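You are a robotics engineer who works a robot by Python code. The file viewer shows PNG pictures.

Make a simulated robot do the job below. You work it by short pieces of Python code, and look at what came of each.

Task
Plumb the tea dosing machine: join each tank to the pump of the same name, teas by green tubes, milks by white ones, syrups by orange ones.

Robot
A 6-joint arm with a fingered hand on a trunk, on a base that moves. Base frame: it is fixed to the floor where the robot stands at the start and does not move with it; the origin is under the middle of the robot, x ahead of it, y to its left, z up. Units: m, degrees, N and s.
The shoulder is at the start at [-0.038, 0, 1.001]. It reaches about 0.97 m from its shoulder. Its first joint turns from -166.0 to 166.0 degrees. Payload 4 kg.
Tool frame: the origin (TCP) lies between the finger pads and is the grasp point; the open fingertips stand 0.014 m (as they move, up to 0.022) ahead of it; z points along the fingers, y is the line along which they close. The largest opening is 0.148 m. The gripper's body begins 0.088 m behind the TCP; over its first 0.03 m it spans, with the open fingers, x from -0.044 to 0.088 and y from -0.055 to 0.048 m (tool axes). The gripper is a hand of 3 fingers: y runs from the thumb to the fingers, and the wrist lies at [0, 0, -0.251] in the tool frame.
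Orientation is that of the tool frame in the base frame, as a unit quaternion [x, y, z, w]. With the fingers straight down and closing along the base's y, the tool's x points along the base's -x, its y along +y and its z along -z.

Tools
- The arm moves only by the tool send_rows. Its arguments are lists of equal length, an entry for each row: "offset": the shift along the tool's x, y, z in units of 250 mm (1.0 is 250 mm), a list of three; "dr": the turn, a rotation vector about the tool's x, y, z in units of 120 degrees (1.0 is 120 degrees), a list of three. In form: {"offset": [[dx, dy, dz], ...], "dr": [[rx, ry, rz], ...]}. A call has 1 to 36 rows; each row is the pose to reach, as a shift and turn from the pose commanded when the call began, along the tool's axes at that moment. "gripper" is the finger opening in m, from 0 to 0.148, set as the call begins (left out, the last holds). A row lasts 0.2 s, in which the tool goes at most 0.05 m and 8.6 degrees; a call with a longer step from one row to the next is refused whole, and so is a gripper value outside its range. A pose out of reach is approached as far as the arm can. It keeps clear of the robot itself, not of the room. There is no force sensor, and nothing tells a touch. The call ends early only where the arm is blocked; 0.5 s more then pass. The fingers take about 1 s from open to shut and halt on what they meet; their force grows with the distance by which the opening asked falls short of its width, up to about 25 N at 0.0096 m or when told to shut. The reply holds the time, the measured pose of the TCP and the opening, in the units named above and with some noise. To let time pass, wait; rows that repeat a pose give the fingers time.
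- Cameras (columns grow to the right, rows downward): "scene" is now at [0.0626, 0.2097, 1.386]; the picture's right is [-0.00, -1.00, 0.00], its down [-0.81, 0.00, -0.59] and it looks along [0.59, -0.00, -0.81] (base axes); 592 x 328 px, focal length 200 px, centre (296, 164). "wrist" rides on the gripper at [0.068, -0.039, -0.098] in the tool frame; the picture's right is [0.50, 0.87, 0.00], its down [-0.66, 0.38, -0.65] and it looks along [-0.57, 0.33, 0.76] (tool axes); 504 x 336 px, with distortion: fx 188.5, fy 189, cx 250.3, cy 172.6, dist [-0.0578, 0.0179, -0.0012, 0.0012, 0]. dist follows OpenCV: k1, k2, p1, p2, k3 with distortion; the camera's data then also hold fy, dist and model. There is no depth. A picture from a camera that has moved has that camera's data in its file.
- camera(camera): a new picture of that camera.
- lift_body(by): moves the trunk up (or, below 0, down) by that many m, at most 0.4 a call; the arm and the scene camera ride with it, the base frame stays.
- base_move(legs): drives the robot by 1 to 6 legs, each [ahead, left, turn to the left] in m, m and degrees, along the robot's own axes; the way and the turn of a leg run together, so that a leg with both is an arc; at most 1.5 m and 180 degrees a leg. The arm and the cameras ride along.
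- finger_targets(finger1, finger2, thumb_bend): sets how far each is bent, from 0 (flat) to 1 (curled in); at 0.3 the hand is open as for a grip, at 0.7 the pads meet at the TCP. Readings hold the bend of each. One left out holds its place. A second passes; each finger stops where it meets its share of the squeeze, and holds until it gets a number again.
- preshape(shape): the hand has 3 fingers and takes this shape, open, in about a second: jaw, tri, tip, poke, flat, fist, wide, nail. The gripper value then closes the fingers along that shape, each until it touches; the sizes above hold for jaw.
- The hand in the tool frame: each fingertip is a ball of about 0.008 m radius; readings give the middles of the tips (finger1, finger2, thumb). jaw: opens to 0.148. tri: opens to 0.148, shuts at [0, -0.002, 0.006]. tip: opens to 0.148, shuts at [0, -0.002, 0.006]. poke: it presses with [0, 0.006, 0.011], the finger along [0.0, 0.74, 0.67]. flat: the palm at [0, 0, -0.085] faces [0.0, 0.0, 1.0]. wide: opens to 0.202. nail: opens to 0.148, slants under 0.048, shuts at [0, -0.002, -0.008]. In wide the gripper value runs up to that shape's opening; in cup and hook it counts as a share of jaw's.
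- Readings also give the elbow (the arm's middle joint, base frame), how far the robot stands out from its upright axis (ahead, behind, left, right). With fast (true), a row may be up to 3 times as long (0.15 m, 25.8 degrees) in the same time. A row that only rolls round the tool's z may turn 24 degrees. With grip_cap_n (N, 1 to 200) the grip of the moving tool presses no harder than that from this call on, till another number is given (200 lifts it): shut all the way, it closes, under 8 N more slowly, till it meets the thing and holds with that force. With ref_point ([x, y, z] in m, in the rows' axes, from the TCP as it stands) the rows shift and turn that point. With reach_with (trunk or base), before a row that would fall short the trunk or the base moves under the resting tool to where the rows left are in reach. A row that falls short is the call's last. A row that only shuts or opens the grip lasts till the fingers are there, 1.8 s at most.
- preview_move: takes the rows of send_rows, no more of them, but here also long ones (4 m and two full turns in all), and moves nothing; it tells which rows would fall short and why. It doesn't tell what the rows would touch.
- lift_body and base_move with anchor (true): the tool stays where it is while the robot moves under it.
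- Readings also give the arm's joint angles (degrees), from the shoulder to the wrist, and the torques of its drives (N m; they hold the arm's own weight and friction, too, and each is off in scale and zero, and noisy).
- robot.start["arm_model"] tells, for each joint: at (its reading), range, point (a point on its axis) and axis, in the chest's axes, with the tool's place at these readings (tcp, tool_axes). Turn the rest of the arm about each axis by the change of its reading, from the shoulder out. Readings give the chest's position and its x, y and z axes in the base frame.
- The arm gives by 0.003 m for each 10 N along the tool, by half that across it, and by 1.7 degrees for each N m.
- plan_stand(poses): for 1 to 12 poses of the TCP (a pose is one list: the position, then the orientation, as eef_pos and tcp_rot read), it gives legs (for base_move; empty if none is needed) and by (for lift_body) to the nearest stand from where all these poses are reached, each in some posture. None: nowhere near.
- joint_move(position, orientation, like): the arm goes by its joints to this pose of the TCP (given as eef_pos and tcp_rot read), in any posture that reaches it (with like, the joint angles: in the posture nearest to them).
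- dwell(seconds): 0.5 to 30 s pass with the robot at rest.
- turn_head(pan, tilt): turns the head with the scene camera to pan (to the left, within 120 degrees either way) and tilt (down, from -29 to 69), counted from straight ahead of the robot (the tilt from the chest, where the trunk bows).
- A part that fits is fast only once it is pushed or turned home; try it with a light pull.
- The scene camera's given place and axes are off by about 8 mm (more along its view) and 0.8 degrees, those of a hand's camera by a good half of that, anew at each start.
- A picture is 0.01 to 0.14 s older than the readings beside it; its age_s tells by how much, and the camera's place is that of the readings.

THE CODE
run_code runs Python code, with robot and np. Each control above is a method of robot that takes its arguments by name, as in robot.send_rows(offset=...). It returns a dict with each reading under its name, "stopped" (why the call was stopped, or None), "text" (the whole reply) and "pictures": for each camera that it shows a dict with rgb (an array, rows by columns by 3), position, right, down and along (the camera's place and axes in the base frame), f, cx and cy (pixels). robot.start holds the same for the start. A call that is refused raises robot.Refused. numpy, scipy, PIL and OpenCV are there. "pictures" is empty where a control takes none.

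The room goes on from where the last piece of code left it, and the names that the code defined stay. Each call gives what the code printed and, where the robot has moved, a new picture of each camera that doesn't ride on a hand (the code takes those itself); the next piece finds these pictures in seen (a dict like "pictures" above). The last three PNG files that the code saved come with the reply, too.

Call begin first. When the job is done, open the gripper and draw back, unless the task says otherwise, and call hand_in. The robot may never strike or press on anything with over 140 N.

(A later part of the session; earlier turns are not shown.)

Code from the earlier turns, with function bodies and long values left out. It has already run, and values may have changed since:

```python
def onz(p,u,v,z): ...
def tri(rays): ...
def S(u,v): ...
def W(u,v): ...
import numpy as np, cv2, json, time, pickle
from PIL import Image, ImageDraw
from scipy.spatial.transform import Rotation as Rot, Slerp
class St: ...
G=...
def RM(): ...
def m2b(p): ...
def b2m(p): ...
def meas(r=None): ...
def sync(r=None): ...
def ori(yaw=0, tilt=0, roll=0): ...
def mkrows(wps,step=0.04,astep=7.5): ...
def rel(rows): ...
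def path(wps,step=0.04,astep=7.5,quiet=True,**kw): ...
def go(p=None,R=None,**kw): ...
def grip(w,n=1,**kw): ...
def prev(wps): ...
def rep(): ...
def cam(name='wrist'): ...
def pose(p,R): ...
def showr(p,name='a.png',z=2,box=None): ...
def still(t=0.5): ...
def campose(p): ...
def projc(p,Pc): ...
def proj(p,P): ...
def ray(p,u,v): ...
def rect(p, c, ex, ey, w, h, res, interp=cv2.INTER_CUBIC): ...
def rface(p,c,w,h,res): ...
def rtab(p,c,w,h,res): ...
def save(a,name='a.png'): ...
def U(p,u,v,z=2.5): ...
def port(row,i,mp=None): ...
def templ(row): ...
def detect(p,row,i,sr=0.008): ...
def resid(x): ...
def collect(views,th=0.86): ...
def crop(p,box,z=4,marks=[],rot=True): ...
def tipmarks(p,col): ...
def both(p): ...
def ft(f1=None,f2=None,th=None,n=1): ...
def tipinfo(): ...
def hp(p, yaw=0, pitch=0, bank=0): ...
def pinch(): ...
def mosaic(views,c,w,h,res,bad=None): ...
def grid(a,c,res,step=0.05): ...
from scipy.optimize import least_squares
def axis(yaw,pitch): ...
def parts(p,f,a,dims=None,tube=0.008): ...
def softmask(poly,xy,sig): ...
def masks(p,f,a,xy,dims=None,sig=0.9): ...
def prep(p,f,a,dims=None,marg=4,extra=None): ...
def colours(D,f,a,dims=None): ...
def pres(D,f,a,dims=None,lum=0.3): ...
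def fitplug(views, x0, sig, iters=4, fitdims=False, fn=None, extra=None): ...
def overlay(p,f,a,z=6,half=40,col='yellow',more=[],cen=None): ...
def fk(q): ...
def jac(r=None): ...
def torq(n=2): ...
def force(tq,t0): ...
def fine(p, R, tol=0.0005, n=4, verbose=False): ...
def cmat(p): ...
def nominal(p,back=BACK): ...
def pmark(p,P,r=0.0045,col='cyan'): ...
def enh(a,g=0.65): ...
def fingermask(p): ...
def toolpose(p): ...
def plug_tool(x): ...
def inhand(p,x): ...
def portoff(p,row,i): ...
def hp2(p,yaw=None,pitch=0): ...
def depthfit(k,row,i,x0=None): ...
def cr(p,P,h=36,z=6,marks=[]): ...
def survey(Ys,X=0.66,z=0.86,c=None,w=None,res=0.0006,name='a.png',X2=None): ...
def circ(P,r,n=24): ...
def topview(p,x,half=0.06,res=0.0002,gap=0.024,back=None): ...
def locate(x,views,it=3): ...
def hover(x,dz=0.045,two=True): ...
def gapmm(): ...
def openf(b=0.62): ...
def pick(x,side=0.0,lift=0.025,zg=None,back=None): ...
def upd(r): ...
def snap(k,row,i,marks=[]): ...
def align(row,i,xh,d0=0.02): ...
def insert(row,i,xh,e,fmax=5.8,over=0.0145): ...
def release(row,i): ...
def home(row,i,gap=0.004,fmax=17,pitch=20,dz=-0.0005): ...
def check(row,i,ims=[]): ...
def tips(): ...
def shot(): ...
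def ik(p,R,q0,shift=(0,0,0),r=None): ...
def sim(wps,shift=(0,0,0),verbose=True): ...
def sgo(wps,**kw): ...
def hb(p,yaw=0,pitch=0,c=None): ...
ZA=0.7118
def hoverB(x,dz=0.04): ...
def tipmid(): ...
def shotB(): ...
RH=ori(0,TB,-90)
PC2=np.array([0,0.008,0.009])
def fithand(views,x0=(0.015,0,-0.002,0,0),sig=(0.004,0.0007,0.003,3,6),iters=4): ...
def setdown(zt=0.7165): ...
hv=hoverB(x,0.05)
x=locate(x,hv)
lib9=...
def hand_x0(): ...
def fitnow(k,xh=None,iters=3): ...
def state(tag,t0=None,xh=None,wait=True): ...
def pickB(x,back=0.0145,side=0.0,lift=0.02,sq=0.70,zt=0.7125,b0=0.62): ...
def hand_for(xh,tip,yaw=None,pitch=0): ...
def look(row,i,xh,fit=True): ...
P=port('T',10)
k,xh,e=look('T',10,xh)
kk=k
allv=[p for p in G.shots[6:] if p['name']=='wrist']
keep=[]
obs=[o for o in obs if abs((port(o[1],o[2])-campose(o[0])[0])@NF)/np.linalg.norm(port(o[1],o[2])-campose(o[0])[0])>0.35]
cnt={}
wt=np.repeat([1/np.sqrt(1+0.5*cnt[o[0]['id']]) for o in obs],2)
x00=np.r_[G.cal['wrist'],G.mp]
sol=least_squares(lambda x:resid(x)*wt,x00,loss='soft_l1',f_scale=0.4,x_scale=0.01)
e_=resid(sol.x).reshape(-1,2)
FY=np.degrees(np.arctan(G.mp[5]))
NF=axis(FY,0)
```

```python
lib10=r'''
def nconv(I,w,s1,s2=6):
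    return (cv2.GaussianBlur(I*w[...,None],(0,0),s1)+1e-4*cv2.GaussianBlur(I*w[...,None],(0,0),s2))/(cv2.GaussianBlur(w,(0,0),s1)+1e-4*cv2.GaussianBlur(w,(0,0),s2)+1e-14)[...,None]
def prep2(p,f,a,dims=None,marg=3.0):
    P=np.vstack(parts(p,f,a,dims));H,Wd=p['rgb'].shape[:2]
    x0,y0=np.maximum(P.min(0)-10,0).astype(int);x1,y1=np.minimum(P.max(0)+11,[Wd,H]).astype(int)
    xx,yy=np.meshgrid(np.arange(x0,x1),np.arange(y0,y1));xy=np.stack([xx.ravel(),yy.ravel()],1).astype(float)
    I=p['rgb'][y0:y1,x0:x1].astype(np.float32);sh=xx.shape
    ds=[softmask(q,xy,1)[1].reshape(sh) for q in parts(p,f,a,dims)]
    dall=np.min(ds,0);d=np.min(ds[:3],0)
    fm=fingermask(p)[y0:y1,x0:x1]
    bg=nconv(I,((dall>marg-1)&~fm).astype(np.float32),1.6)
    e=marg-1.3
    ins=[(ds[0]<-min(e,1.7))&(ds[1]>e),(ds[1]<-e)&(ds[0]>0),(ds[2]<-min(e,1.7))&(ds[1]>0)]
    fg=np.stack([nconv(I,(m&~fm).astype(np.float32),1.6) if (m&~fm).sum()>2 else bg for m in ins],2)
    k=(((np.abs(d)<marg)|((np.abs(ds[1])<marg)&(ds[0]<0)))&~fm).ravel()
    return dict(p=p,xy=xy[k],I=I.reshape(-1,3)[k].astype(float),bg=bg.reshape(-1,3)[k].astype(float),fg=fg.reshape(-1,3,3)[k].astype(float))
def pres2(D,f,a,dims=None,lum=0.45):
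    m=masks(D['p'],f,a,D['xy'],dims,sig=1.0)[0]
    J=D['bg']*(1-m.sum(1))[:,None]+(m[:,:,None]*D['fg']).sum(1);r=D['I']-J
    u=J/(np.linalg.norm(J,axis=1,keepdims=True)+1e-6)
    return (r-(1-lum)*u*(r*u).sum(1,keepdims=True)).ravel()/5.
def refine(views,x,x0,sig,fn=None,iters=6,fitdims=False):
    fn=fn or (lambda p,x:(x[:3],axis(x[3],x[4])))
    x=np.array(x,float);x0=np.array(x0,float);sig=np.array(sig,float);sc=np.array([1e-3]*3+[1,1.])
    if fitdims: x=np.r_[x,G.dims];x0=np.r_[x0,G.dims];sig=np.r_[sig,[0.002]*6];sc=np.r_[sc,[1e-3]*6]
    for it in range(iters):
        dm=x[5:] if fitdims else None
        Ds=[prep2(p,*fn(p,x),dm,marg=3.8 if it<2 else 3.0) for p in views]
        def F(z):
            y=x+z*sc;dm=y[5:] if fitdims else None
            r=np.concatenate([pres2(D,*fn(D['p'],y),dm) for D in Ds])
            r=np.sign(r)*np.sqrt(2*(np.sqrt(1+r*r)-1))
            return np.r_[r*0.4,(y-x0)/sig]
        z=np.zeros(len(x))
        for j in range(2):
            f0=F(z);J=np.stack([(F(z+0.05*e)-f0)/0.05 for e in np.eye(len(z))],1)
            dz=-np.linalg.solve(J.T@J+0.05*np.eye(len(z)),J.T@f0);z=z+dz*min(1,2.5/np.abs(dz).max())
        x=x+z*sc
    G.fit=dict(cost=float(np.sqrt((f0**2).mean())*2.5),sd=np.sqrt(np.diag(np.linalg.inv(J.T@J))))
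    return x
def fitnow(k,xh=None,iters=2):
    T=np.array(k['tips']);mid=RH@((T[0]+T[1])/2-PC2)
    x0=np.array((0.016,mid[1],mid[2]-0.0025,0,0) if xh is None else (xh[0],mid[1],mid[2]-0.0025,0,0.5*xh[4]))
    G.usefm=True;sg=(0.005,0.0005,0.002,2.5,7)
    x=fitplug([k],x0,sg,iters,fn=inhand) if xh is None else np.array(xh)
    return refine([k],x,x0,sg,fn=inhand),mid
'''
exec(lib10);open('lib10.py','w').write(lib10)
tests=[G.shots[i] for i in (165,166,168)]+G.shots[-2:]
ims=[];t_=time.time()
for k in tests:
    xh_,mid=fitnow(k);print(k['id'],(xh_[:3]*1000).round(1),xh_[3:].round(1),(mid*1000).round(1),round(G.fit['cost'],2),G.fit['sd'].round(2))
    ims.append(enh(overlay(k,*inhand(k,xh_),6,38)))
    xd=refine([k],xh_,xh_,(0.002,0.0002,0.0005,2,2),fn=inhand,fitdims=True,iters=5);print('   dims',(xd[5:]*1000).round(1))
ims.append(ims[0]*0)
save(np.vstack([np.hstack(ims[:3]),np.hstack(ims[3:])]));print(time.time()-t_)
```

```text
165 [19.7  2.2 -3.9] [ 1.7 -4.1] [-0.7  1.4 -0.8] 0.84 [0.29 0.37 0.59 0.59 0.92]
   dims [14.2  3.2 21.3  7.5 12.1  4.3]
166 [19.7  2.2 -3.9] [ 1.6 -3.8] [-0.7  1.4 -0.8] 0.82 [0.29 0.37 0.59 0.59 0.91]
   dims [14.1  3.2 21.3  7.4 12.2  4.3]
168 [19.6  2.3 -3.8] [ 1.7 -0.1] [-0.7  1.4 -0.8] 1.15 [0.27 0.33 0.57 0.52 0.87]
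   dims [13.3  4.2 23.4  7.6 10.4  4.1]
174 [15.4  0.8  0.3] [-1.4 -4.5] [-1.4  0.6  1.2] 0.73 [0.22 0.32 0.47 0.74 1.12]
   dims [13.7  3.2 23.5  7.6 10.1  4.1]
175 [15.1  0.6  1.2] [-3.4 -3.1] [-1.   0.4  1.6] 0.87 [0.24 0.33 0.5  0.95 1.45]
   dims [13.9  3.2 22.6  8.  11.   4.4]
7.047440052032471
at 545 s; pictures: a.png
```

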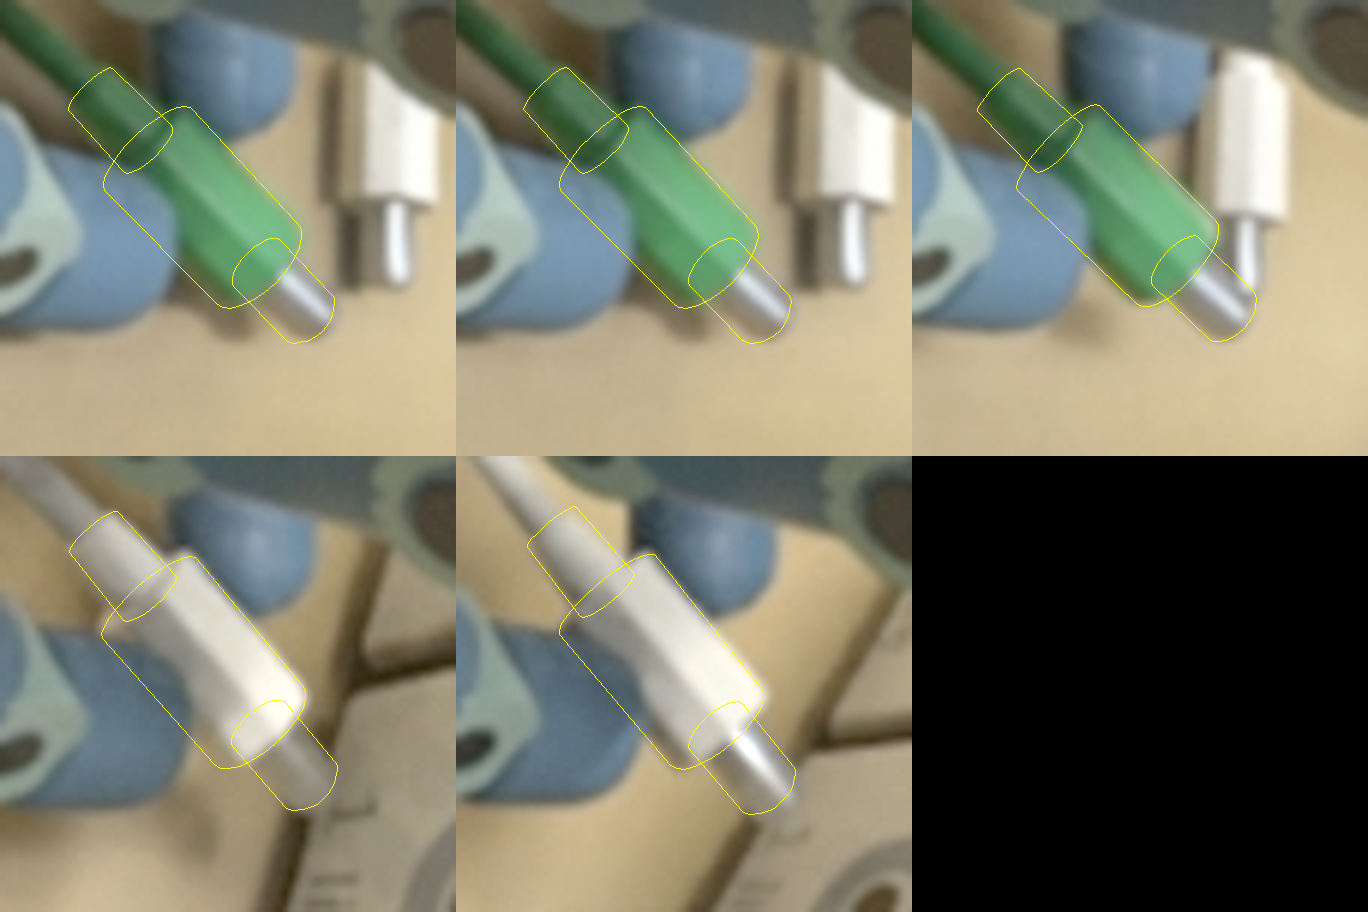

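```python
G.dims=np.array([0.0136,0.0039,0.023,0.0076,0.011,0.0043])
lib11=r'''
def pov(k,xh,row,i,z=4,half=45):
    P=port(row,i)+G.dl
    return enh(overlay(k,*inhand(k,xh),z,half,more=[pmark(k,P),pmark(k,P,0.014 if row=='T' else 0.0235)],cen=inhand(k,xh)[0]))
def align(row,i,xh,d0=0.025):
    P=port(row,i);G.dlport=None
    sgo([hand_for(xh,P-d0*NF)],step=0.015);still()
    k,xh,e=look(row,i,xh);G.ims=[pov(k,xh,row,i)]
    sgo([hand_for(xh,P+G.dl-0.014*NF)],step=0.01);still()
    k,xh,e=look(row,i,xh)
    go(G.cp+NF*(-0.007-e[0])-0.85*np.array([0,e[1],e[2]]));still()
    for it in range(3):
        k,xh,e=look(row,i,xh)
        if np.hypot(e[1],e[2])<0.0008: break
        go(G.cp-0.7*np.array([0,e[1],e[2]]));still()
    else: k,xh,e=look(row,i,xh)
    G.ims.append(pov(k,xh,row,i));save(np.hstack(G.ims))
    return xh,e
def insert(row,i,xh,e,fmax=6.0,over=0.015):
    P=port(row,i);t0=torq(3);G.t0=t0;G.c0=G.cp.copy();d=e[0];out=[];g0=gapmm()
    while True:
        st=0.003 if d<-0.004 else 0.0015
        d+=st;go(G.cp+NF*st);F=force(torq(1),t0);out.append('%.1f:%s'%(d*1000,np.round(F,1).tolist()))
        if F[0]<-fmax or d>over or (d<0.005 and F[0]<-2.5) or gapmm()<g0-3: break
        if d>0.005 and np.hypot(F[1],F[2])>0.8: go(G.cp+np.r_[0,np.clip(F[1:]*0.0004,-.0008,.0008)])
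    print(' '.join(out));G.d=d
    xg=np.array(xh);xg[0]+=F[0]*0.0005
    k,xh2,e2=look(row,i,xg);print(tipinfo())
    G.ims+=[pov(k,xh2,row,i),enh(cr(k,inhand(k,xh2)[0],45,4))];save(np.hstack(G.ims[-4:]))
    return xh2,e2
'''
exec(lib11);open('lib11.py','w').write(lib11)
xh,e=align('T',10,xh)
xh2,e2=insert('T',10,xh,e)
```

```text
hand [14.9  1.6  1.4] [-8.7 -4.5] ports [(10, [-0.2, -0.6])] tip-port [-27.6  -3.9   4.7] axis [-4.8  3.9] gap 10.5
 hand [14.9  2.   1.1] [-10.1  -7.1] ports [(10, [-0.3, 0.5])] tip-port [-15.4  -1.5  -0.3] axis [-0.7 -2.5] gap 12.1
 hand [14.4  1.7  1.4] [-11.7  -5.4] ports [] tip-port [-8.8 -1.5  0.3] axis [-2.3 -0.8] gap 12.1
 hand [14.3  1.8  1.1] [-11.3  -5.5] ports [] tip-port [-8.5 -0.8  0.5] axis [-2.  -0.9] gap 12.1
 hand [14.2  1.8  1. ] [-11.3  -5.1] ports [] tip-port [-8.6  0.9  0.7] axis [-1.9 -0.5] gap 12.1
 hand [14.   1.8  1. ] [-10.7  -6. ] ports [] tip-port [-8.6 -0.1 -0.4] axis [-1.4 -1.4] gap 12.1
-5.6:[0.1, 0.3, -0.8] -2.6:[-0.7, 0.1, 0.0] -1.1:[-0.6, 0.1, 0.0] 0.4:[-0.8, 0.1, -0.2] 1.9:[-0.1, 0.2, -0.5] 3.4:[-1.1, 0.4, -1.0] 4.9:[-2.1, 0.5, -0.5] 6.4:[-3.3, 0.5, -0.9] 7.9:[-3.6, 0.2, -1.1] 9.4:[-3.8, 0.4, -0.2] 10.9:[-3.4, 0.1, -0.3] 12.4:[-3.0, 0.1, -0.3] 13.9:[-3.9, 0.4, -0.4] 15.4:[-3.8, 0.8, -0.6]
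 hand [12.   3.1  7.4] [ 4.7 -4.2] ports [] tip-port [9.4 8.6 6.9] axis [14.   0.2] gap 11.4
r [14.7 17.3 28.4] z [  6.2   8.7 -37.7] gap 11.4 mid [-1.8  8.2  7.4] bend [0.65, 0.64, 1.0]
at 567 s; pictures: scene, a.png
```

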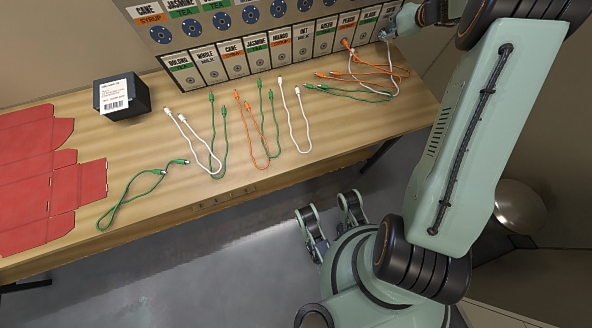

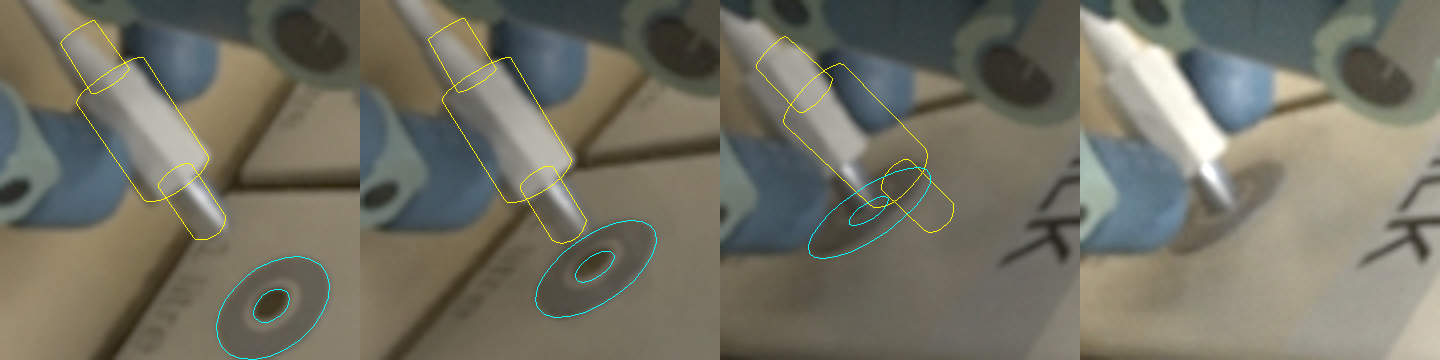

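```python
k=G.shots[-1];P=port('T',10)+G.dl
print('cam',((campose(k)[0]-P)*1000).round(1),'tips',((tipmid()-P)*1000).round(1))
tp,tR=meas();print([((tp+tR@np.array(t)-P)*1000).round(1) for t in G.last['fingertips']])
def fn_port(p,x):
    a=axis(x[3],x[4]);return P+np.array([0,x[1],x[2]])-a*x[0],a
xs=refine([k],[0.010,0,0,FY,0],[0.010,0,0,FY,0],[.004,.0007,.0007,6,6],fn=fn_port,iters=8);print(xs.round(4),G.fit)
save(np.hstack([enh(overlay(k,*fn_port(k,xs),8,40,more=[pmark(k,P),pmark(k,P,0.014)])),enh(cr(k,fn_port(k,xs)[0]-0.008*NF,40,8))]))
showr(k,'b.png',2)
```

```text
cam [-50.4 -76.  117.4] tips [-15.1   1.1   0.4]
[array([-14.1, -12.5,   1.2]), array([-16.1,  14.8,  -0.3]), array([-60.2,  -8.2,  18.5])]
[ 1.1500e-02 -7.0000e-04 -8.0000e-04 -1.0333e+00  1.0353e+00] {'cost': 0.7589714179778471, 'sd': array([0.14773674, 0.37935084, 0.52814157, 0.73437393, 1.06465546])}
at 567 s; pictures: a.png, b.png
```

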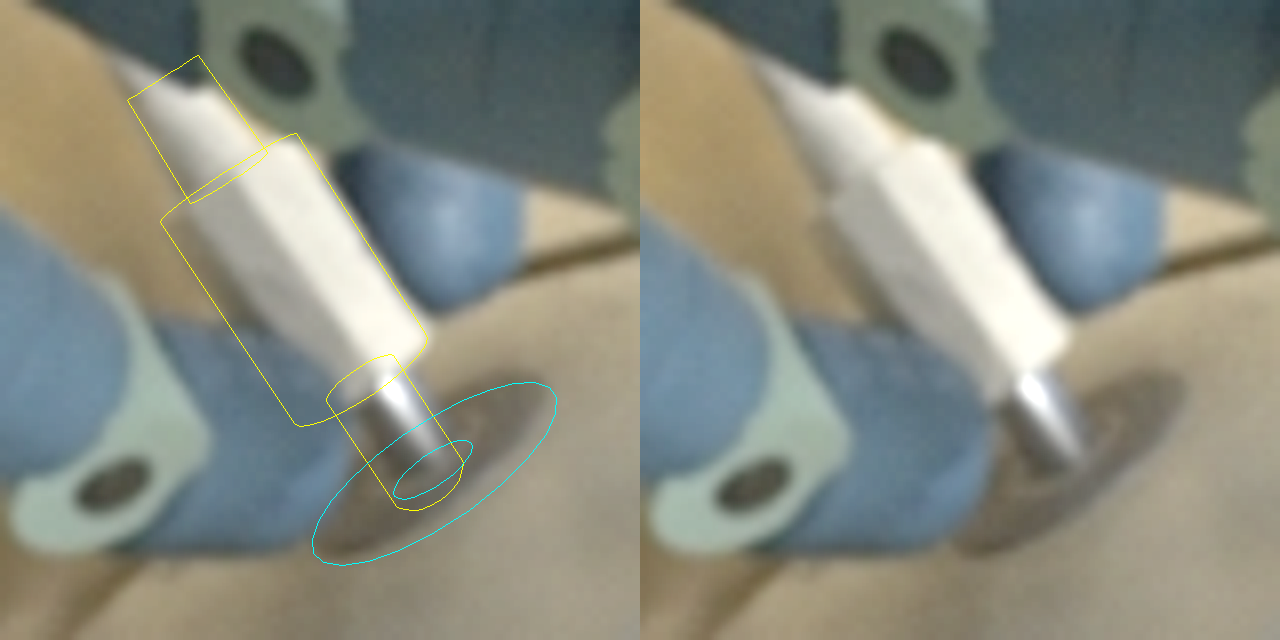

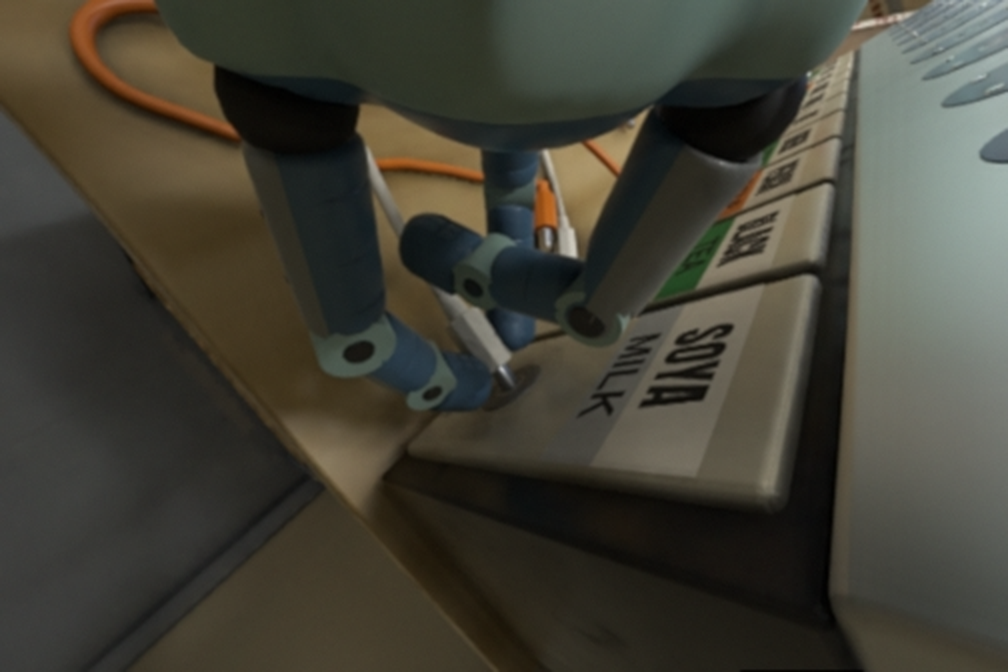

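```python
go(G.cp-NF*0.03,step=0.008);G.ims=[]
xh=state('out',None,np.array([0.005,0.0015,0.001,-10,-5]))
p_,R_=meas();tm=tipmid()
sgo([hb((tm[0]-0.005,tm[1],0.735),8)],step=0.01)
xh=state('low',None,xh);f,a=inhand(G.shots[-1],xh);x=np.array([f[0],f[1],ZA,np.degrees(np.arctan2(a[1],a[0])),0]);print(x)
setdown()
hv=hoverB(x,0.045);x=locate(x,hv);x=refine(hv,x,x,[.004,.004,.0003,8,0.3],iters=3);print(x.round(4),G.fit['cost'])
save(np.hstack(G.ims+[enh(overlay(p,x[:3],axis(*x[3:]),4,45)) for p in hv]),'b.png')
xh=pickB(x,back=0.016,sq=0.70,lift=0.012)
for b in (0.72,0.74,0.77):
    ft(b,b,None,2);xh=state('sq %.2f'%b,None,xh);print(tipinfo())
    if gapmm()<7: break
save(np.hstack(G.ims[-4:]))
```

```text
out plug [ 5.4  1.8 -1.7] [-9.2 -1.6] tips [0.1 0.7 1.2] rel z -2.9 gap 10.8  cost 0.99
low plug [ 5.4  1.6 -2.4] [-4.  -6.2] tips [0.1 0.7 1.2] rel z -3.7 gap 10.8  cost 0.93
[ 0.78426852 -0.39101123  0.7118      3.93909744  0.        ]
[ 0.7837 -0.3913  0.7118 -6.9365 -0.3579] 1.001739569130624
down 0.71 [ 0.7651 -0.3907  0.7145] [ 1.6 -1.   2.8]
shut r [14.  16.3 28.4] z [  8.8   8.1 -37.7] gap 12.2 mid [-0.8  5.6  8.4] bend [0.65, 0.65, 1.0] [0.1 0.2 3.5]
up plug [20.7  2.4 -0.9] [ 4.  -3.1] tips [2.1 1.3 1.4] rel z -2.3 gap 11.1 [-0.5  0.2  0.1] cost 0.73
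sq 0.72 plug [20.7  0.5 -0.4] [ 0.2 -2.1] tips [ 1.9 -0.2  1.9] rel z -2.3 gap 11.2  cost 0.61
r [14.3 14.9 28.4] z [  9.3   8.2 -37.7] gap 11.2 mid [0.1 5.3 8.8] bend [0.65, 0.66, 1.0]
sq 0.74 plug [20.4 -1.5  4.1] [-1.9 -1.6] tips [ 1.6 -2.4  3.7] rel z 0.4 gap 10.7  cost 0.58
r [16.4 11.8 27.8] z [  7.5   6.9 -39.6] gap 10.7 mid [2.3 4.4 7.2] bend [0.65, 0.68, 1.0]
sq 0.77 plug [21.3 -1.1  4.9] [-2. -1.] tips [ 2.7 -1.8  5.2] rel z -0.3 gap 10.0  cost 0.66
r [15.  11.4 28.1] z [  7.8   5.8 -40.7] gap 10.0 mid [1.7 2.6 6.8] bend [0.66, 0.69, 1.0]
at 602 s; pictures: scene, b.png, a.png
```

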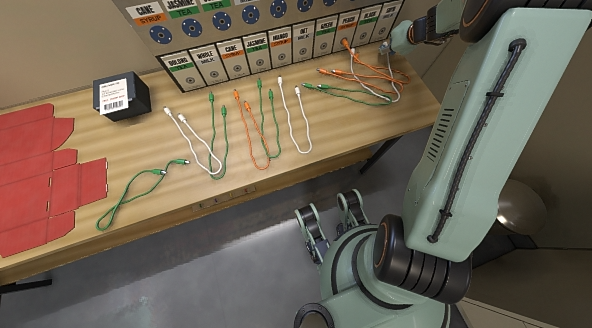

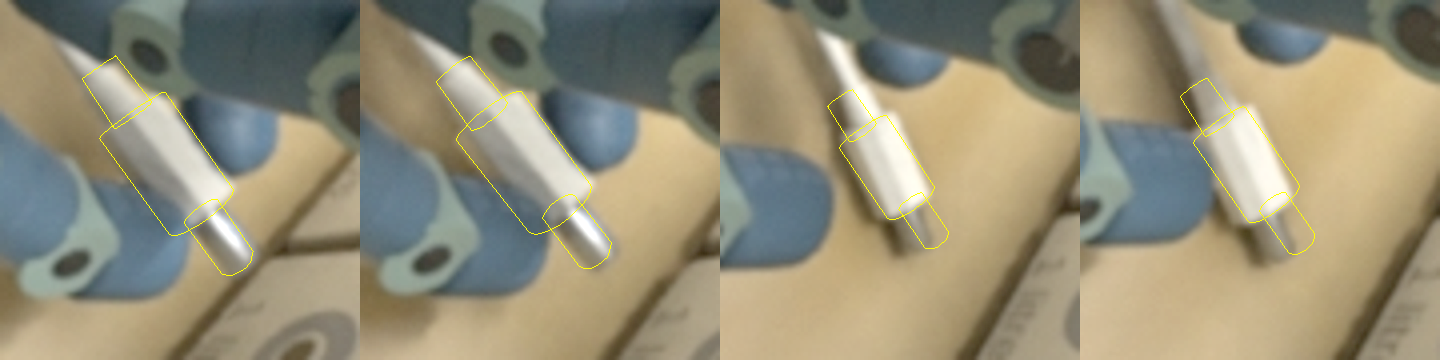

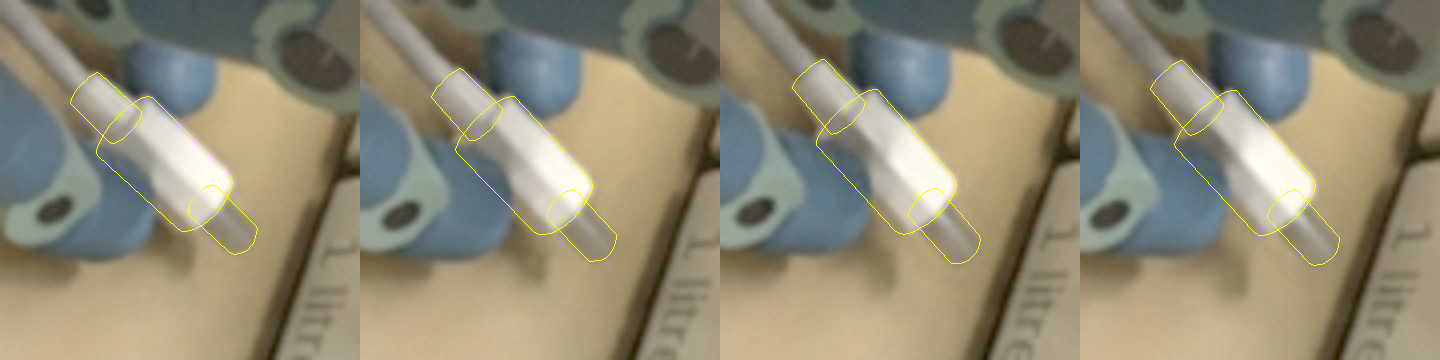

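```python
def portfit(k,row,i,gap0=0.006):
    P=port(row,i)+G.dl
    def fn(p,x):
        a=axis(x[3],x[4]);return P+np.array([0,x[1],x[2]])-a*x[0],a
    best=None
    for g0 in (gap0-0.003,gap0+0.003):
        xs=refine([k],[g0,0,0,FY,0],[gap0,0,0,FY,0],[.006,.0007,.0007,4,4],fn=fn,iters=5)
        if best is None or G.fit['cost']<best[0]: best=(G.fit['cost'],xs)
    xs=best[1]
    return xs,enh(overlay(k,*fn(k,xs),4,45,more=[pmark(k,P),pmark(k,P,0.014 if row=='T' else 0.0235)]))
def insert(row,i,xh,e,fmax=7.5,over=0.019,near=0.0135):
    P=port(row,i)+G.dl;t0=torq(3);G.t0=t0;G.c0=G.cp.copy();d=e[0];out=[];g0=gapmm()
    while True:
        st=0.003 if d<-0.004 else 0.0015
        d+=st;go(G.cp+NF*st);F=force(torq(1),t0);out.append('%.1f:%s'%(d*1000,np.round(F,1).tolist()))
        if F[0]<-fmax or d>over or (d<0.003 and F[0]<-2.5) or gapmm()<g0-3.5 or (tipmid()-P)@NF>-near: break
        if d>0.005 and np.hypot(F[1],F[2])>0.8: go(G.cp+np.r_[0,np.clip(F[1:]*0.0004,-.0008,.0008)])
    print(' '.join(out));G.d=d
    k=cam();xs,im=portfit(k,row,i,0.007);print('gap %.1f'%(xs[0]*1000),(xs[1:3]*1000).round(1),xs[3:].round(1),'tips',((tipmid()-P)*1000).round(1),tipinfo())
    G.ims+=[im,enh(cr(k,P-NF*(xs[0]+0.008),45,4))];save(np.hstack(G.ims[-4:]))
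    return xs
go(G.cp+[-0.005,0,0.02],step=0.01)
xh,e=align('T',10,xh)
xs=insert('T',10,xh,e)
```

```text
hand [20.9 -1.8  5.7] [-1.9  1.6] ports [(9, [-1.1, 0.3]), (10, [-0.6, 0.1])] tip-port [-27.4  -1.1   5.1] axis [0.9 2.8] gap 10.2
 hand [21.  -1.5  5.3] [-2.   5.2] ports [(9, [-1.6, 0.5]), (10, [-0.9, 0.3])] tip-port [-16.3  -1.8   5.4] axis [0.7 3.9] gap 10.9
 hand [21.3 -0.8  4.2] [0.4 4.1] ports [] tip-port [-7.1  3.1 -1.8] axis [3.2 2.7] gap 10.3
 hand [21.1 -0.8  4.4] [-1.   5.9] ports [] tip-port [-7.   0.8  1.9] axis [1.9 4.6] gap 10.3
 hand [21.1 -0.8  4.5] [-0.3  4.9] ports [] tip-port [-7.4 -0.1 -1. ] axis [2.5 3.5] gap 10.3
 hand [21.1 -0.7  4.4] [-0.7  5.3] ports [] tip-port [-7.4 -0.3 -0.8] axis [2.1 4. ] gap 10.3
-4.4:[-0.2, -0.1, -0.0] -1.4:[-0.5, 0.2, -0.2] 0.1:[-0.8, 0.4, 0.2] 1.6:[-1.3, 0.4, -0.9] 3.1:[-3.5, 0.5, -1.2] 4.6:[-6.3, 1.4, -0.8] 6.1:[-6.4, 0.6, -0.4] 7.6:[-7.9, 0.9, -1.2]
gap 2.6 [-1.1 -2.5] [-5.1  2.5] tips [-28.9  -0.6  -4.6] r [15.8 11.7 27.7] z [  8.1   6.4 -41.7] gap 9.6 mid [1.3 5.4 7.2] bend [0.65, 0.69, 1.0]
at 616 s; pictures: scene, a.png
```

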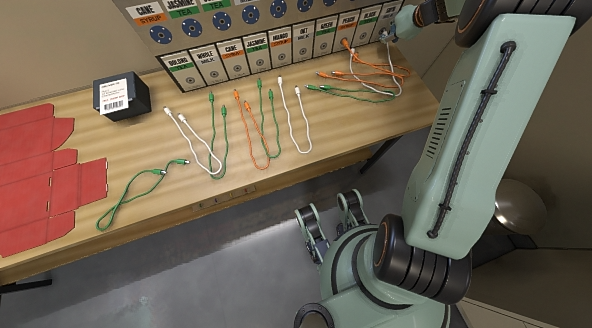

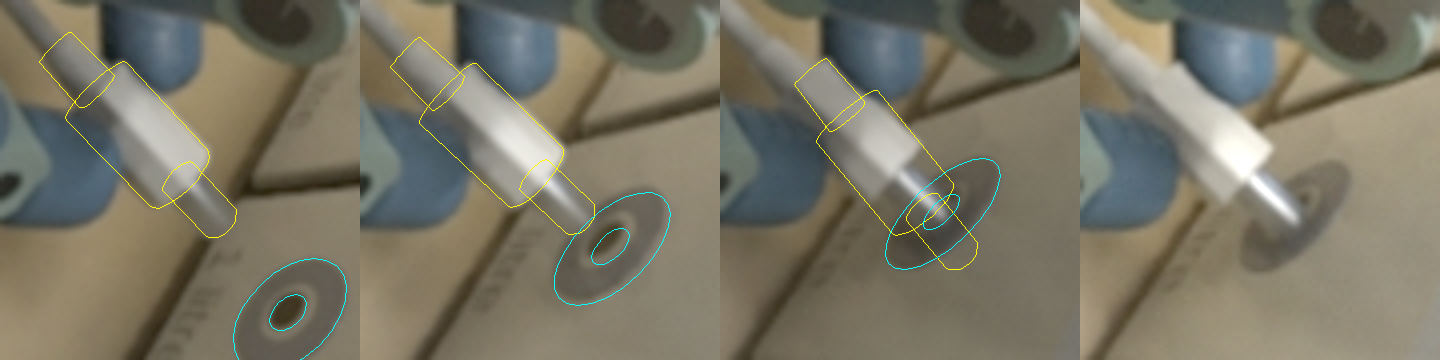

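```python
k=G.shots[-1];P=port('T',10)+G.dl
d=detect(k,'T',10,0.004);print(d,G.dl)
def fn_tip(p,x):
    a=axis(x[3],x[4]);return P+np.array([0,x[1],x[2]])-a*x[0],a
xs=refine([k],[0.013,0,0,FY,4],[0.013,0,0,FY,4],[.002,.002,.002,3,6],fn=fn_tip,iters=8);print(xs.round(4),G.fit)
xh2,mid=fitnow(k,xh);f,a=inhand(k,xh2);print(xh2.round(4),((f+a*G.dims[0]-P)*1000).round(1),np.degrees([np.arctan2(a[1],a[0]),np.arcsin(a[2])]).round(1))
save(np.hstack([enh(overlay(k,*fn_tip(k,xs),8,40,more=[pmark(k,P),pmark(k,P,0.014)])),enh(cr(k,fn_tip(k,xs)[0]-0.008*NF,40,8))]))
im=Image.fromarray(enh(rface(k,P,0.05,0.05,0.0001)));dr=ImageDraw.Draw(im);dr.ellipse([205,205,295,295],outline='cyan');dr.ellipse([110,110,390,390],outline='cyan');im.save('b.png')
```

```text
None [ 0.         -0.00089196  0.0002868 ]
[ 1.3700e-02 -2.6000e-03 -1.3000e-03 -3.8397e+00  9.9450e-01] {'cost': 0.8430178912501897, 'sd': array([0.23816129, 0.46054416, 0.64826986, 0.69020419, 1.01831956])}
[ 2.1900e-02  2.0000e-04  4.8000e-03 -4.8292e+00  2.1003e+00] [ 5.7 -1.9 -1.8] [-2.1  0.5]
at 616 s; pictures: a.png, b.png
```

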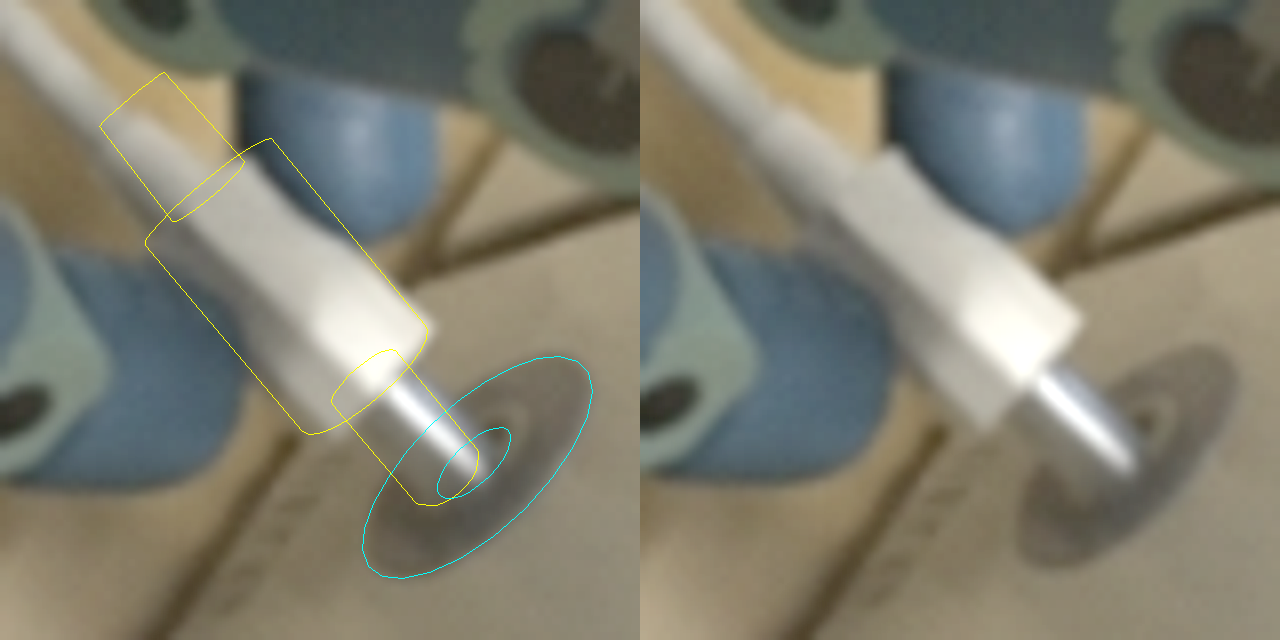

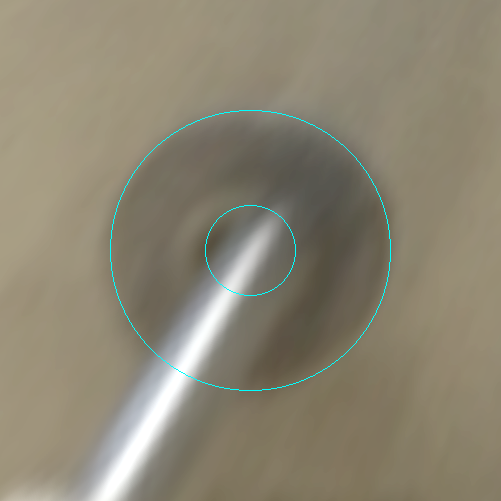

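```python
lib12=r'''
def detect2(p,row,i,excl=None,sr=0.005,c=None):
    # masked matching of the ring; excl: pixel mask to leave out
    c=port(row,i) if c is None else c;rs=0.0004;Ro=0.0135 if row=='T' else 0.0235
    n=int((Ro+0.0045)/rs);m=int(sr/rs);w=(2*(n+m)+1)*rs
    a=rface(p,c,w,w,rs).astype(np.float32)
    bad=fingermask(p) if row=='T' else np.zeros(p['rgb'].shape[:2],bool)
    if excl is not None: bad=bad|excl
    q=dict(p);q['rgb']=np.repeat((~bad)[...,None],3,2).astype(np.uint8)*255
    W=(rect(q,c,(0,-1,0),(0,0,-1),w,w,rs,cv2.INTER_LINEAR)[...,0]>240).astype(np.float32)
    if row=='P': f=(a[...,2]-a[...,0])/(a.sum(-1)+10)
    else:
        L=np.log(a.mean(-1)+5);f=L-nconv(L[...,None]*np.ones(3,np.float32),W,22,30)[...,0]
    ax=np.arange(-n,n+1)*rs;rr=np.hypot(ax[None],ax[:,None])
    if row=='P': t=np.where(rr<0.0237,1.,0.);t[rr<0.0076]=0.15
    else: t=np.where(rr<0.0138,0.,1.);t[rr<0.0074]=0.6;t[rr<0.0042]=-0.7
    t=cv2.GaussianBlur(t.astype(np.float32),(0,0),2.5);M=(rr<Ro+0.0045).astype(np.float32)
    def cc(x,y): return cv2.matchTemplate(x.astype(np.float32),y.astype(np.float32),cv2.TM_CCORR).astype(float)
    N=cc(W,M)+1e-6;sf=cc(W*f,M)/N;st=cc(W,M*t)/N
    s=(cc(W*f,M*t)/N-sf*st)/np.sqrt(np.maximum(cc(W*f*f,M)/N-sf**2,1e-12)*np.maximum(cc(W,M*t*t)/N-st**2,1e-12))
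    y,x=np.unravel_index(s.argmax(),s.shape)
    if not(0<x<s.shape[1]-1 and 0<y<s.shape[0]-1) or N[y,x]/M.sum()<0.4: return None
    dx=.5*(s[y,x-1]-s[y,x+1])/(s[y,x-1]-2*s[y,x]+s[y,x+1]);dy=.5*(s[y-1,x]-s[y+1,x])/(s[y-1,x]-2*s[y,x]+s[y+1,x])
    return np.array([0,-(x+dx-s.shape[1]//2)*rs,-(y+dy-s.shape[0]//2)*rs]),float(s[y,x]),float(N[y,x]/M.sum())
def plugmask(k,f,a,dil=7):
    m=np.zeros(k['rgb'].shape[:2],np.uint8)
    for q in parts(k,f,a): cv2.fillConvexPoly(m,np.round(q).astype(np.int32),1)
    tp,tR=toolpose(k)
    for t in k['tips'][:2]:
        c=tp+tR@np.array(t);u=proj(k,c);rad=0.0105*188/np.linalg.norm(c-campose(k)[0]);cv2.circle(m,(int(round(u[0])),int(round(u[1]))),int(rad),1,-1)
    return cv2.dilate(m,cv2.getStructuringElement(cv2.MORPH_ELLIPSE,(dil,dil)))>0
def look(row,i,xh,fit=True):
    k=cam()
    if fit: xh,mid=fitnow(k,xh)
    f,a=inhand(k,xh)
    d=detect2(k,row,i,plugmask(k,f,a));ok=d is not None and d[1]>0.72
    if ok: G.dl=d[0]
    elif not hasattr(G,'dl'): G.dl=np.zeros(3)
    e=f+a*G.dims[0]-(port(row,i)+G.dl)
    print(' hand',(xh[:3]*1000).round(1),xh[3:].round(1),'port',None if d is None else ((d[0][1:]*1000).round(1).tolist(),round(d[1],2),round(d[2],2)),'tip-port',(e*1000).round(1),'axis',np.degrees([np.arctan2(a[1],a[0]),np.arcsin(a[2])]).round(1),'gap %.1f'%gapmm())
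    return k,xh,e
'''
exec(lib12);open('lib12.py','w').write(lib12)
for k in G.shots[-7:]:
    f,a=inhand(k,xh);print(k['id'],detect2(k,'T',10,plugmask(k,f,a)))
go(G.cp-NF*0.012);still();k,xh,e=look('T',10,xh)
save(np.hstack([pov(k,xh,'T',10,8,40),enh(cr(k,inhand(k,xh)[0],40,8))]))
```

```text
193 (array([ 0.        , -0.00062558,  0.00024202]), 0.8633562282645091, 1.0000000001575051)
194 (array([ 0.        , -0.00081119,  0.00052697]), 0.8783925690626833, 0.9987399592061742)
195 (array([ 0.        ,  0.00071078, -0.00120046]), 0.8641108807621977, 0.8552527958733659)
196 (array([ 0.        ,  0.00082517, -0.00012461]), 0.8631401086380497, 0.8136714444794456)
197 (array([ 0.        ,  0.00061757, -0.00165606]), 0.8634716001497215, 0.8253268232792567)
198 (array([ 0.        ,  0.00062548, -0.0017057 ]), 0.8574899403568264, 0.8253268232792567)
199 (array([ 0.        , -0.00076837,  0.00041179]), 0.9279945669074031, 0.5303197355489053)
 hand [18.  -1.7  5.5] [-3.7  7.8] port ([-0.3, 1.5], 0.88, 0.77) tip-port [-6.1 -3.5  1.9] axis [-1.   6.4] gap 7.7
at 618 s; pictures: scene, a.png
```

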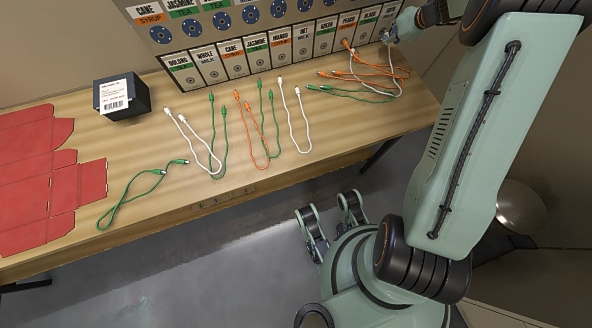

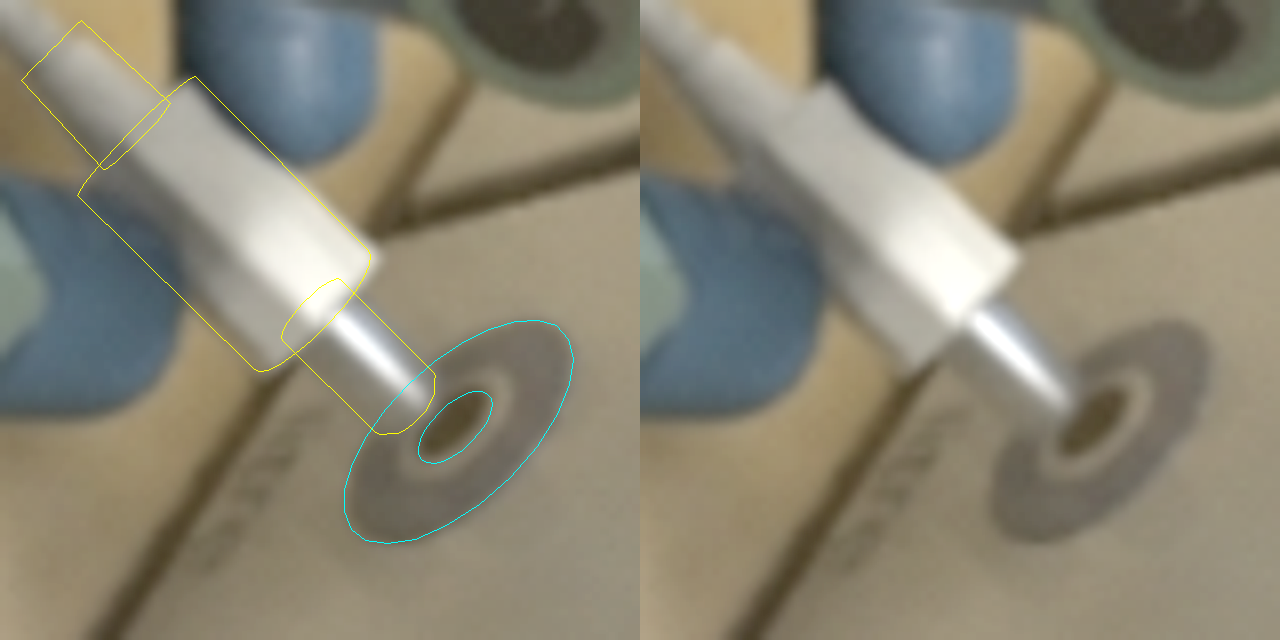

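```python
lib13=r'''
def servo(row,i,xh,dist=0.007,n=3,nmax=7):
    # averages the wanted command over several looks at one orientation
    C=[];X=[]
    for it in range(nmax):
        k,xh,e=look(row,i,xh);C.append(G.cp-e);X.append(xh)
        w=np.array([0.6**(len(C)-1-j) for j in range(len(C))]);c=(np.array(C)*w[:,None]).sum(0)/w.sum()
        tgt=c-NF*dist;dv=tgt-G.cp
        done=it>=n-1 and np.hypot(dv[1],dv[2])<0.0006
        if done: break
        go(tgt+NF*(0.001 if it%2 else -0.001));still()
    go(tgt);G.ims.append(pov(k,xh,row,i));G.klast=k
    return xh,np.array([-dist,0,0])
def align(row,i,xh,d0=0.025,reor=True):
    P=port(row,i);G.dl=np.zeros(3)
    sgo([hand_for(xh,P-d0*NF)],step=0.015);still()
    k,xh,e=look(row,i,xh);G.ims=[pov(k,xh,row,i)]
    c0=hand_for(xh,P+G.dl-0.012*NF)
    sgo([c0],step=0.01);still()
    k,xh,e=look(row,i,xh);f,a=inhand(k,xh)
    if np.degrees(np.arccos(a@NF))>3.5:
        sgo([hand_for(xh,P+G.dl-0.010*NF)],step=0.01);still()
    return servo(row,i,xh)
def portfit(k,row,i,gap0=0.006):
    m=np.zeros(k['rgb'].shape[:2],bool);P=port(row,i)
    d=detect2(k,row,i,plugmask(k,P-NF*gap0,NF,9));dl=d[0] if d and d[1]>0.7 else G.dl*0.5
    P=P+dl
    def fn(p,x):
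        a=axis(x[3],x[4]);return P+np.array([0,x[1],x[2]])-a*x[0],a
    R=[]
    for g0 in (0.001,0.005,0.009,0.013):
        xs=fitplug([k],[g0,0,0,FY,0],[.004,.0005,.0005,3,3],2,fn=fn)
        xs=refine([k],xs,[xs[0],0,0,FY,0],[.004,.0007,.0007,4,4],fn=fn,iters=3)
        D=prep2(k,*fn(k,xs));m=masks(k,*fn(k,xs),D['xy'],sig=1.0)[0]
        J=D['bg']*(1-m.sum(1))[:,None]+(m[:,:,None]*D['fg']).sum(1);J0=D['bg']*0.5+0.5*D['fg'][:,1]
        sc=np.linalg.norm(D['I']-J,axis=1).mean()/np.linalg.norm(D['fg'][:,1]-D['bg'],axis=1).mean()
        R.append((sc,xs))
    R.sort(key=lambda t:t[0]);xs=R[0][1]
    return xs,enh(overlay(k,*fn(k,xs),4,45,more=[pmark(k,P),pmark(k,P,0.014 if row=='T' else 0.0235)]))
'''
exec(lib13);open('lib13.py','w').write(lib13)
sgo([hand_for(np.r_[xh[:3],-3,6.5],port('T',10)-0.009*NF)]);still();G.ims=[]
xh,e=servo('T',10,xh)
xs=insert('T',10,xh,e)
```

```text
hand [18.4 -1.6  4.7] [-4.5  6.3] port ([0.6, -0.7], 0.87, 0.97) tip-port [-11.9  -2.7   3.7] axis [-0.9 -0.1] gap 8.4
 hand [18.3 -1.4  5.3] [-7.3  8.2] port ([1.2, -1.7], 0.82, 0.9) tip-port [-8.2 -1.6  1.8] axis [-3.7  1.8] gap 8.4
 hand [16.9 -1.8  8.4] [-10.8   6.7] port ([-0.0, 0.0], 0.86, 0.83) tip-port [-6.4 -2.7  1.6] axis [-7.2  0.3] gap 8.4
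 hand [16.5 -2.2  9.3] [-11.2   6.3] port ([-0.6, -0.0], 0.86, 0.9) tip-port [-8.  -1.1  0.9] axis [-7.5 -0. ] gap 8.4
 hand [16.6 -2.1  9.2] [-11.    5.7] port ([-0.5, -0.2], 0.85, 0.87) tip-port [-6.7 -0.4  0.5] axis [-7.3 -0.6] gap 8.4
-4.0:[-0.1, -0.4, -0.3] -2.5:[0.3, -0.0, -0.3] -1.0:[-0.4, 0.3, -0.3] 0.5:[-0.2, -0.0, -0.1] 2.0:[-1.2, -0.3, -1.3] 3.5:[-2.7, 0.4, -1.0] 5.0:[-4.1, 0.1, -1.9] 6.5:[-6.3, 0.3, -1.0] 8.0:[-7.8, 0.7, -1.7]
gap -2.0 [-1.2 -1.4] [-5.2 -7.5] tips [-25.4   4.1  -5.9] r [15.5 10.2 28.3] z [  9.3   5.1 -40.4] gap 8.4 mid [1.7 5.  7.2] bend [0.64, 0.7, 1.0]
at 630 s; pictures: scene, a.png
```

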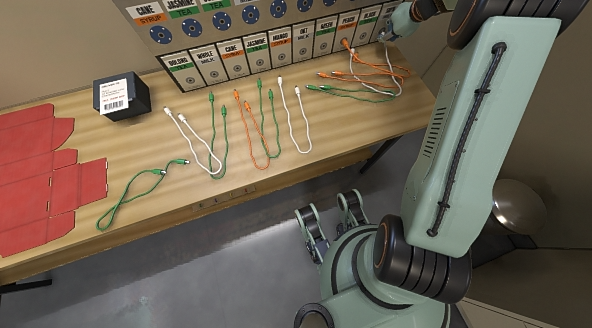

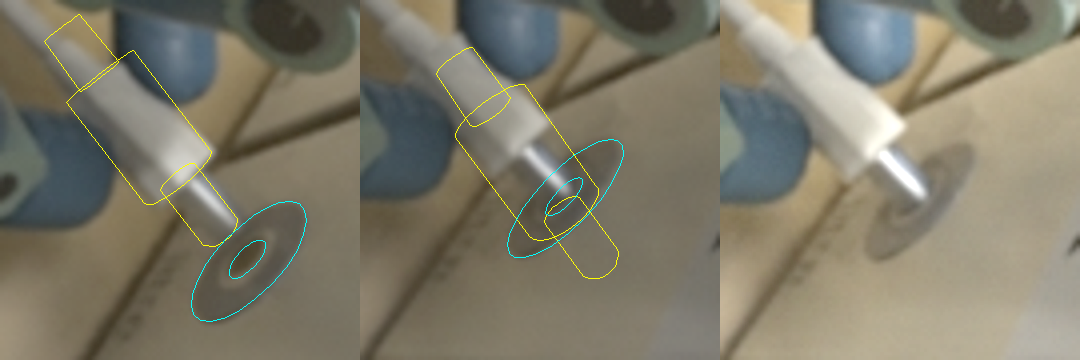

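```python
def tiprel(k,row,i,gap=0.012):
    P=port(row,i);d=detect2(k,row,i,plugmask(k,P-NF*gap,NF,9));dl=d[0] if d and d[1]>0.7 else None
    tp,tR=toolpose(k);T=np.array(k['tips']);m=tp+tR@(T[0]+T[1])/2-P-(dl if dl is not None else 0)
    return np.array([m@NF,m@np.array([-NF[1],NF[0],0]),m[2]]),dl
def axview(k,row,i,dl=None,z=8,half=40):
    P=port(row,i)+(dl if dl is not None else 0)
    M=[pmark(k,P),pmark(k,P,0.014 if row=='T' else 0.0235),(proj(k,np.array([P,P-NF*0.05])),0,'yellow')]+[(proj(k,P-NF*s_),0.5,'yellow') for s_ in (0.005,0.01,0.02,0.03,0.04)]
    return enh(cr(k,P-NF*0.02,half,z,M))
t0=G.t0
k=cam();m,dl=tiprel(k,'T',10);print((m*1000).round(1),dl);ims=[axview(k,'T',10,dl,6)]
go(G.cp-NF*0.002)
for j in range(4):
    go(G.cp+np.array([0,-0.001,0.0012]));F=force(torq(2),t0);k=cam();m,dl=tiprel(k,'T',10);print(F.round(1),(m*1000).round(1),tipinfo())
    if j%2: ims.append(axview(k,'T',10,dl,6))
save(np.hstack(ims))
```

```text
[-25.1   4.2  -6.5] [ 0.         -0.00104737  0.0007294 ]
[-5.6  0.8 -1.5] [-25.7   4.5  -5.3] r [15.5 10.2 27.3] z [  9.3   5.1 -40.8] gap 8.4 mid [1.7 5.  7.2] bend [0.64, 0.7, 1.0]
[-4.8  1.7 -1.6] [-24.9   4.2  -6.1] r [15.5 10.2 27.3] z [  9.3   5.1 -40.8] gap 8.4 mid [1.7 5.  7.2] bend [0.65, 0.7, 1.0]
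[-4.6  1.8 -1.6] [-25.5   2.1  -3.9] r [15.4 10.2 27.3] z [  9.3   5.1 -40.8] gap 8.5 mid [1.8 4.8 7.2] bend [0.65, 0.7, 1.0]
[-4.   2.2 -2.4] [-25.2   1.7  -2.6] r [15.4 10.2 27.3] z [  9.3   5.1 -40.8] gap 8.5 mid [1.8 4.8 7.2] bend [0.65, 0.7, 1.0]
at 634 s; pictures: scene, a.png
```

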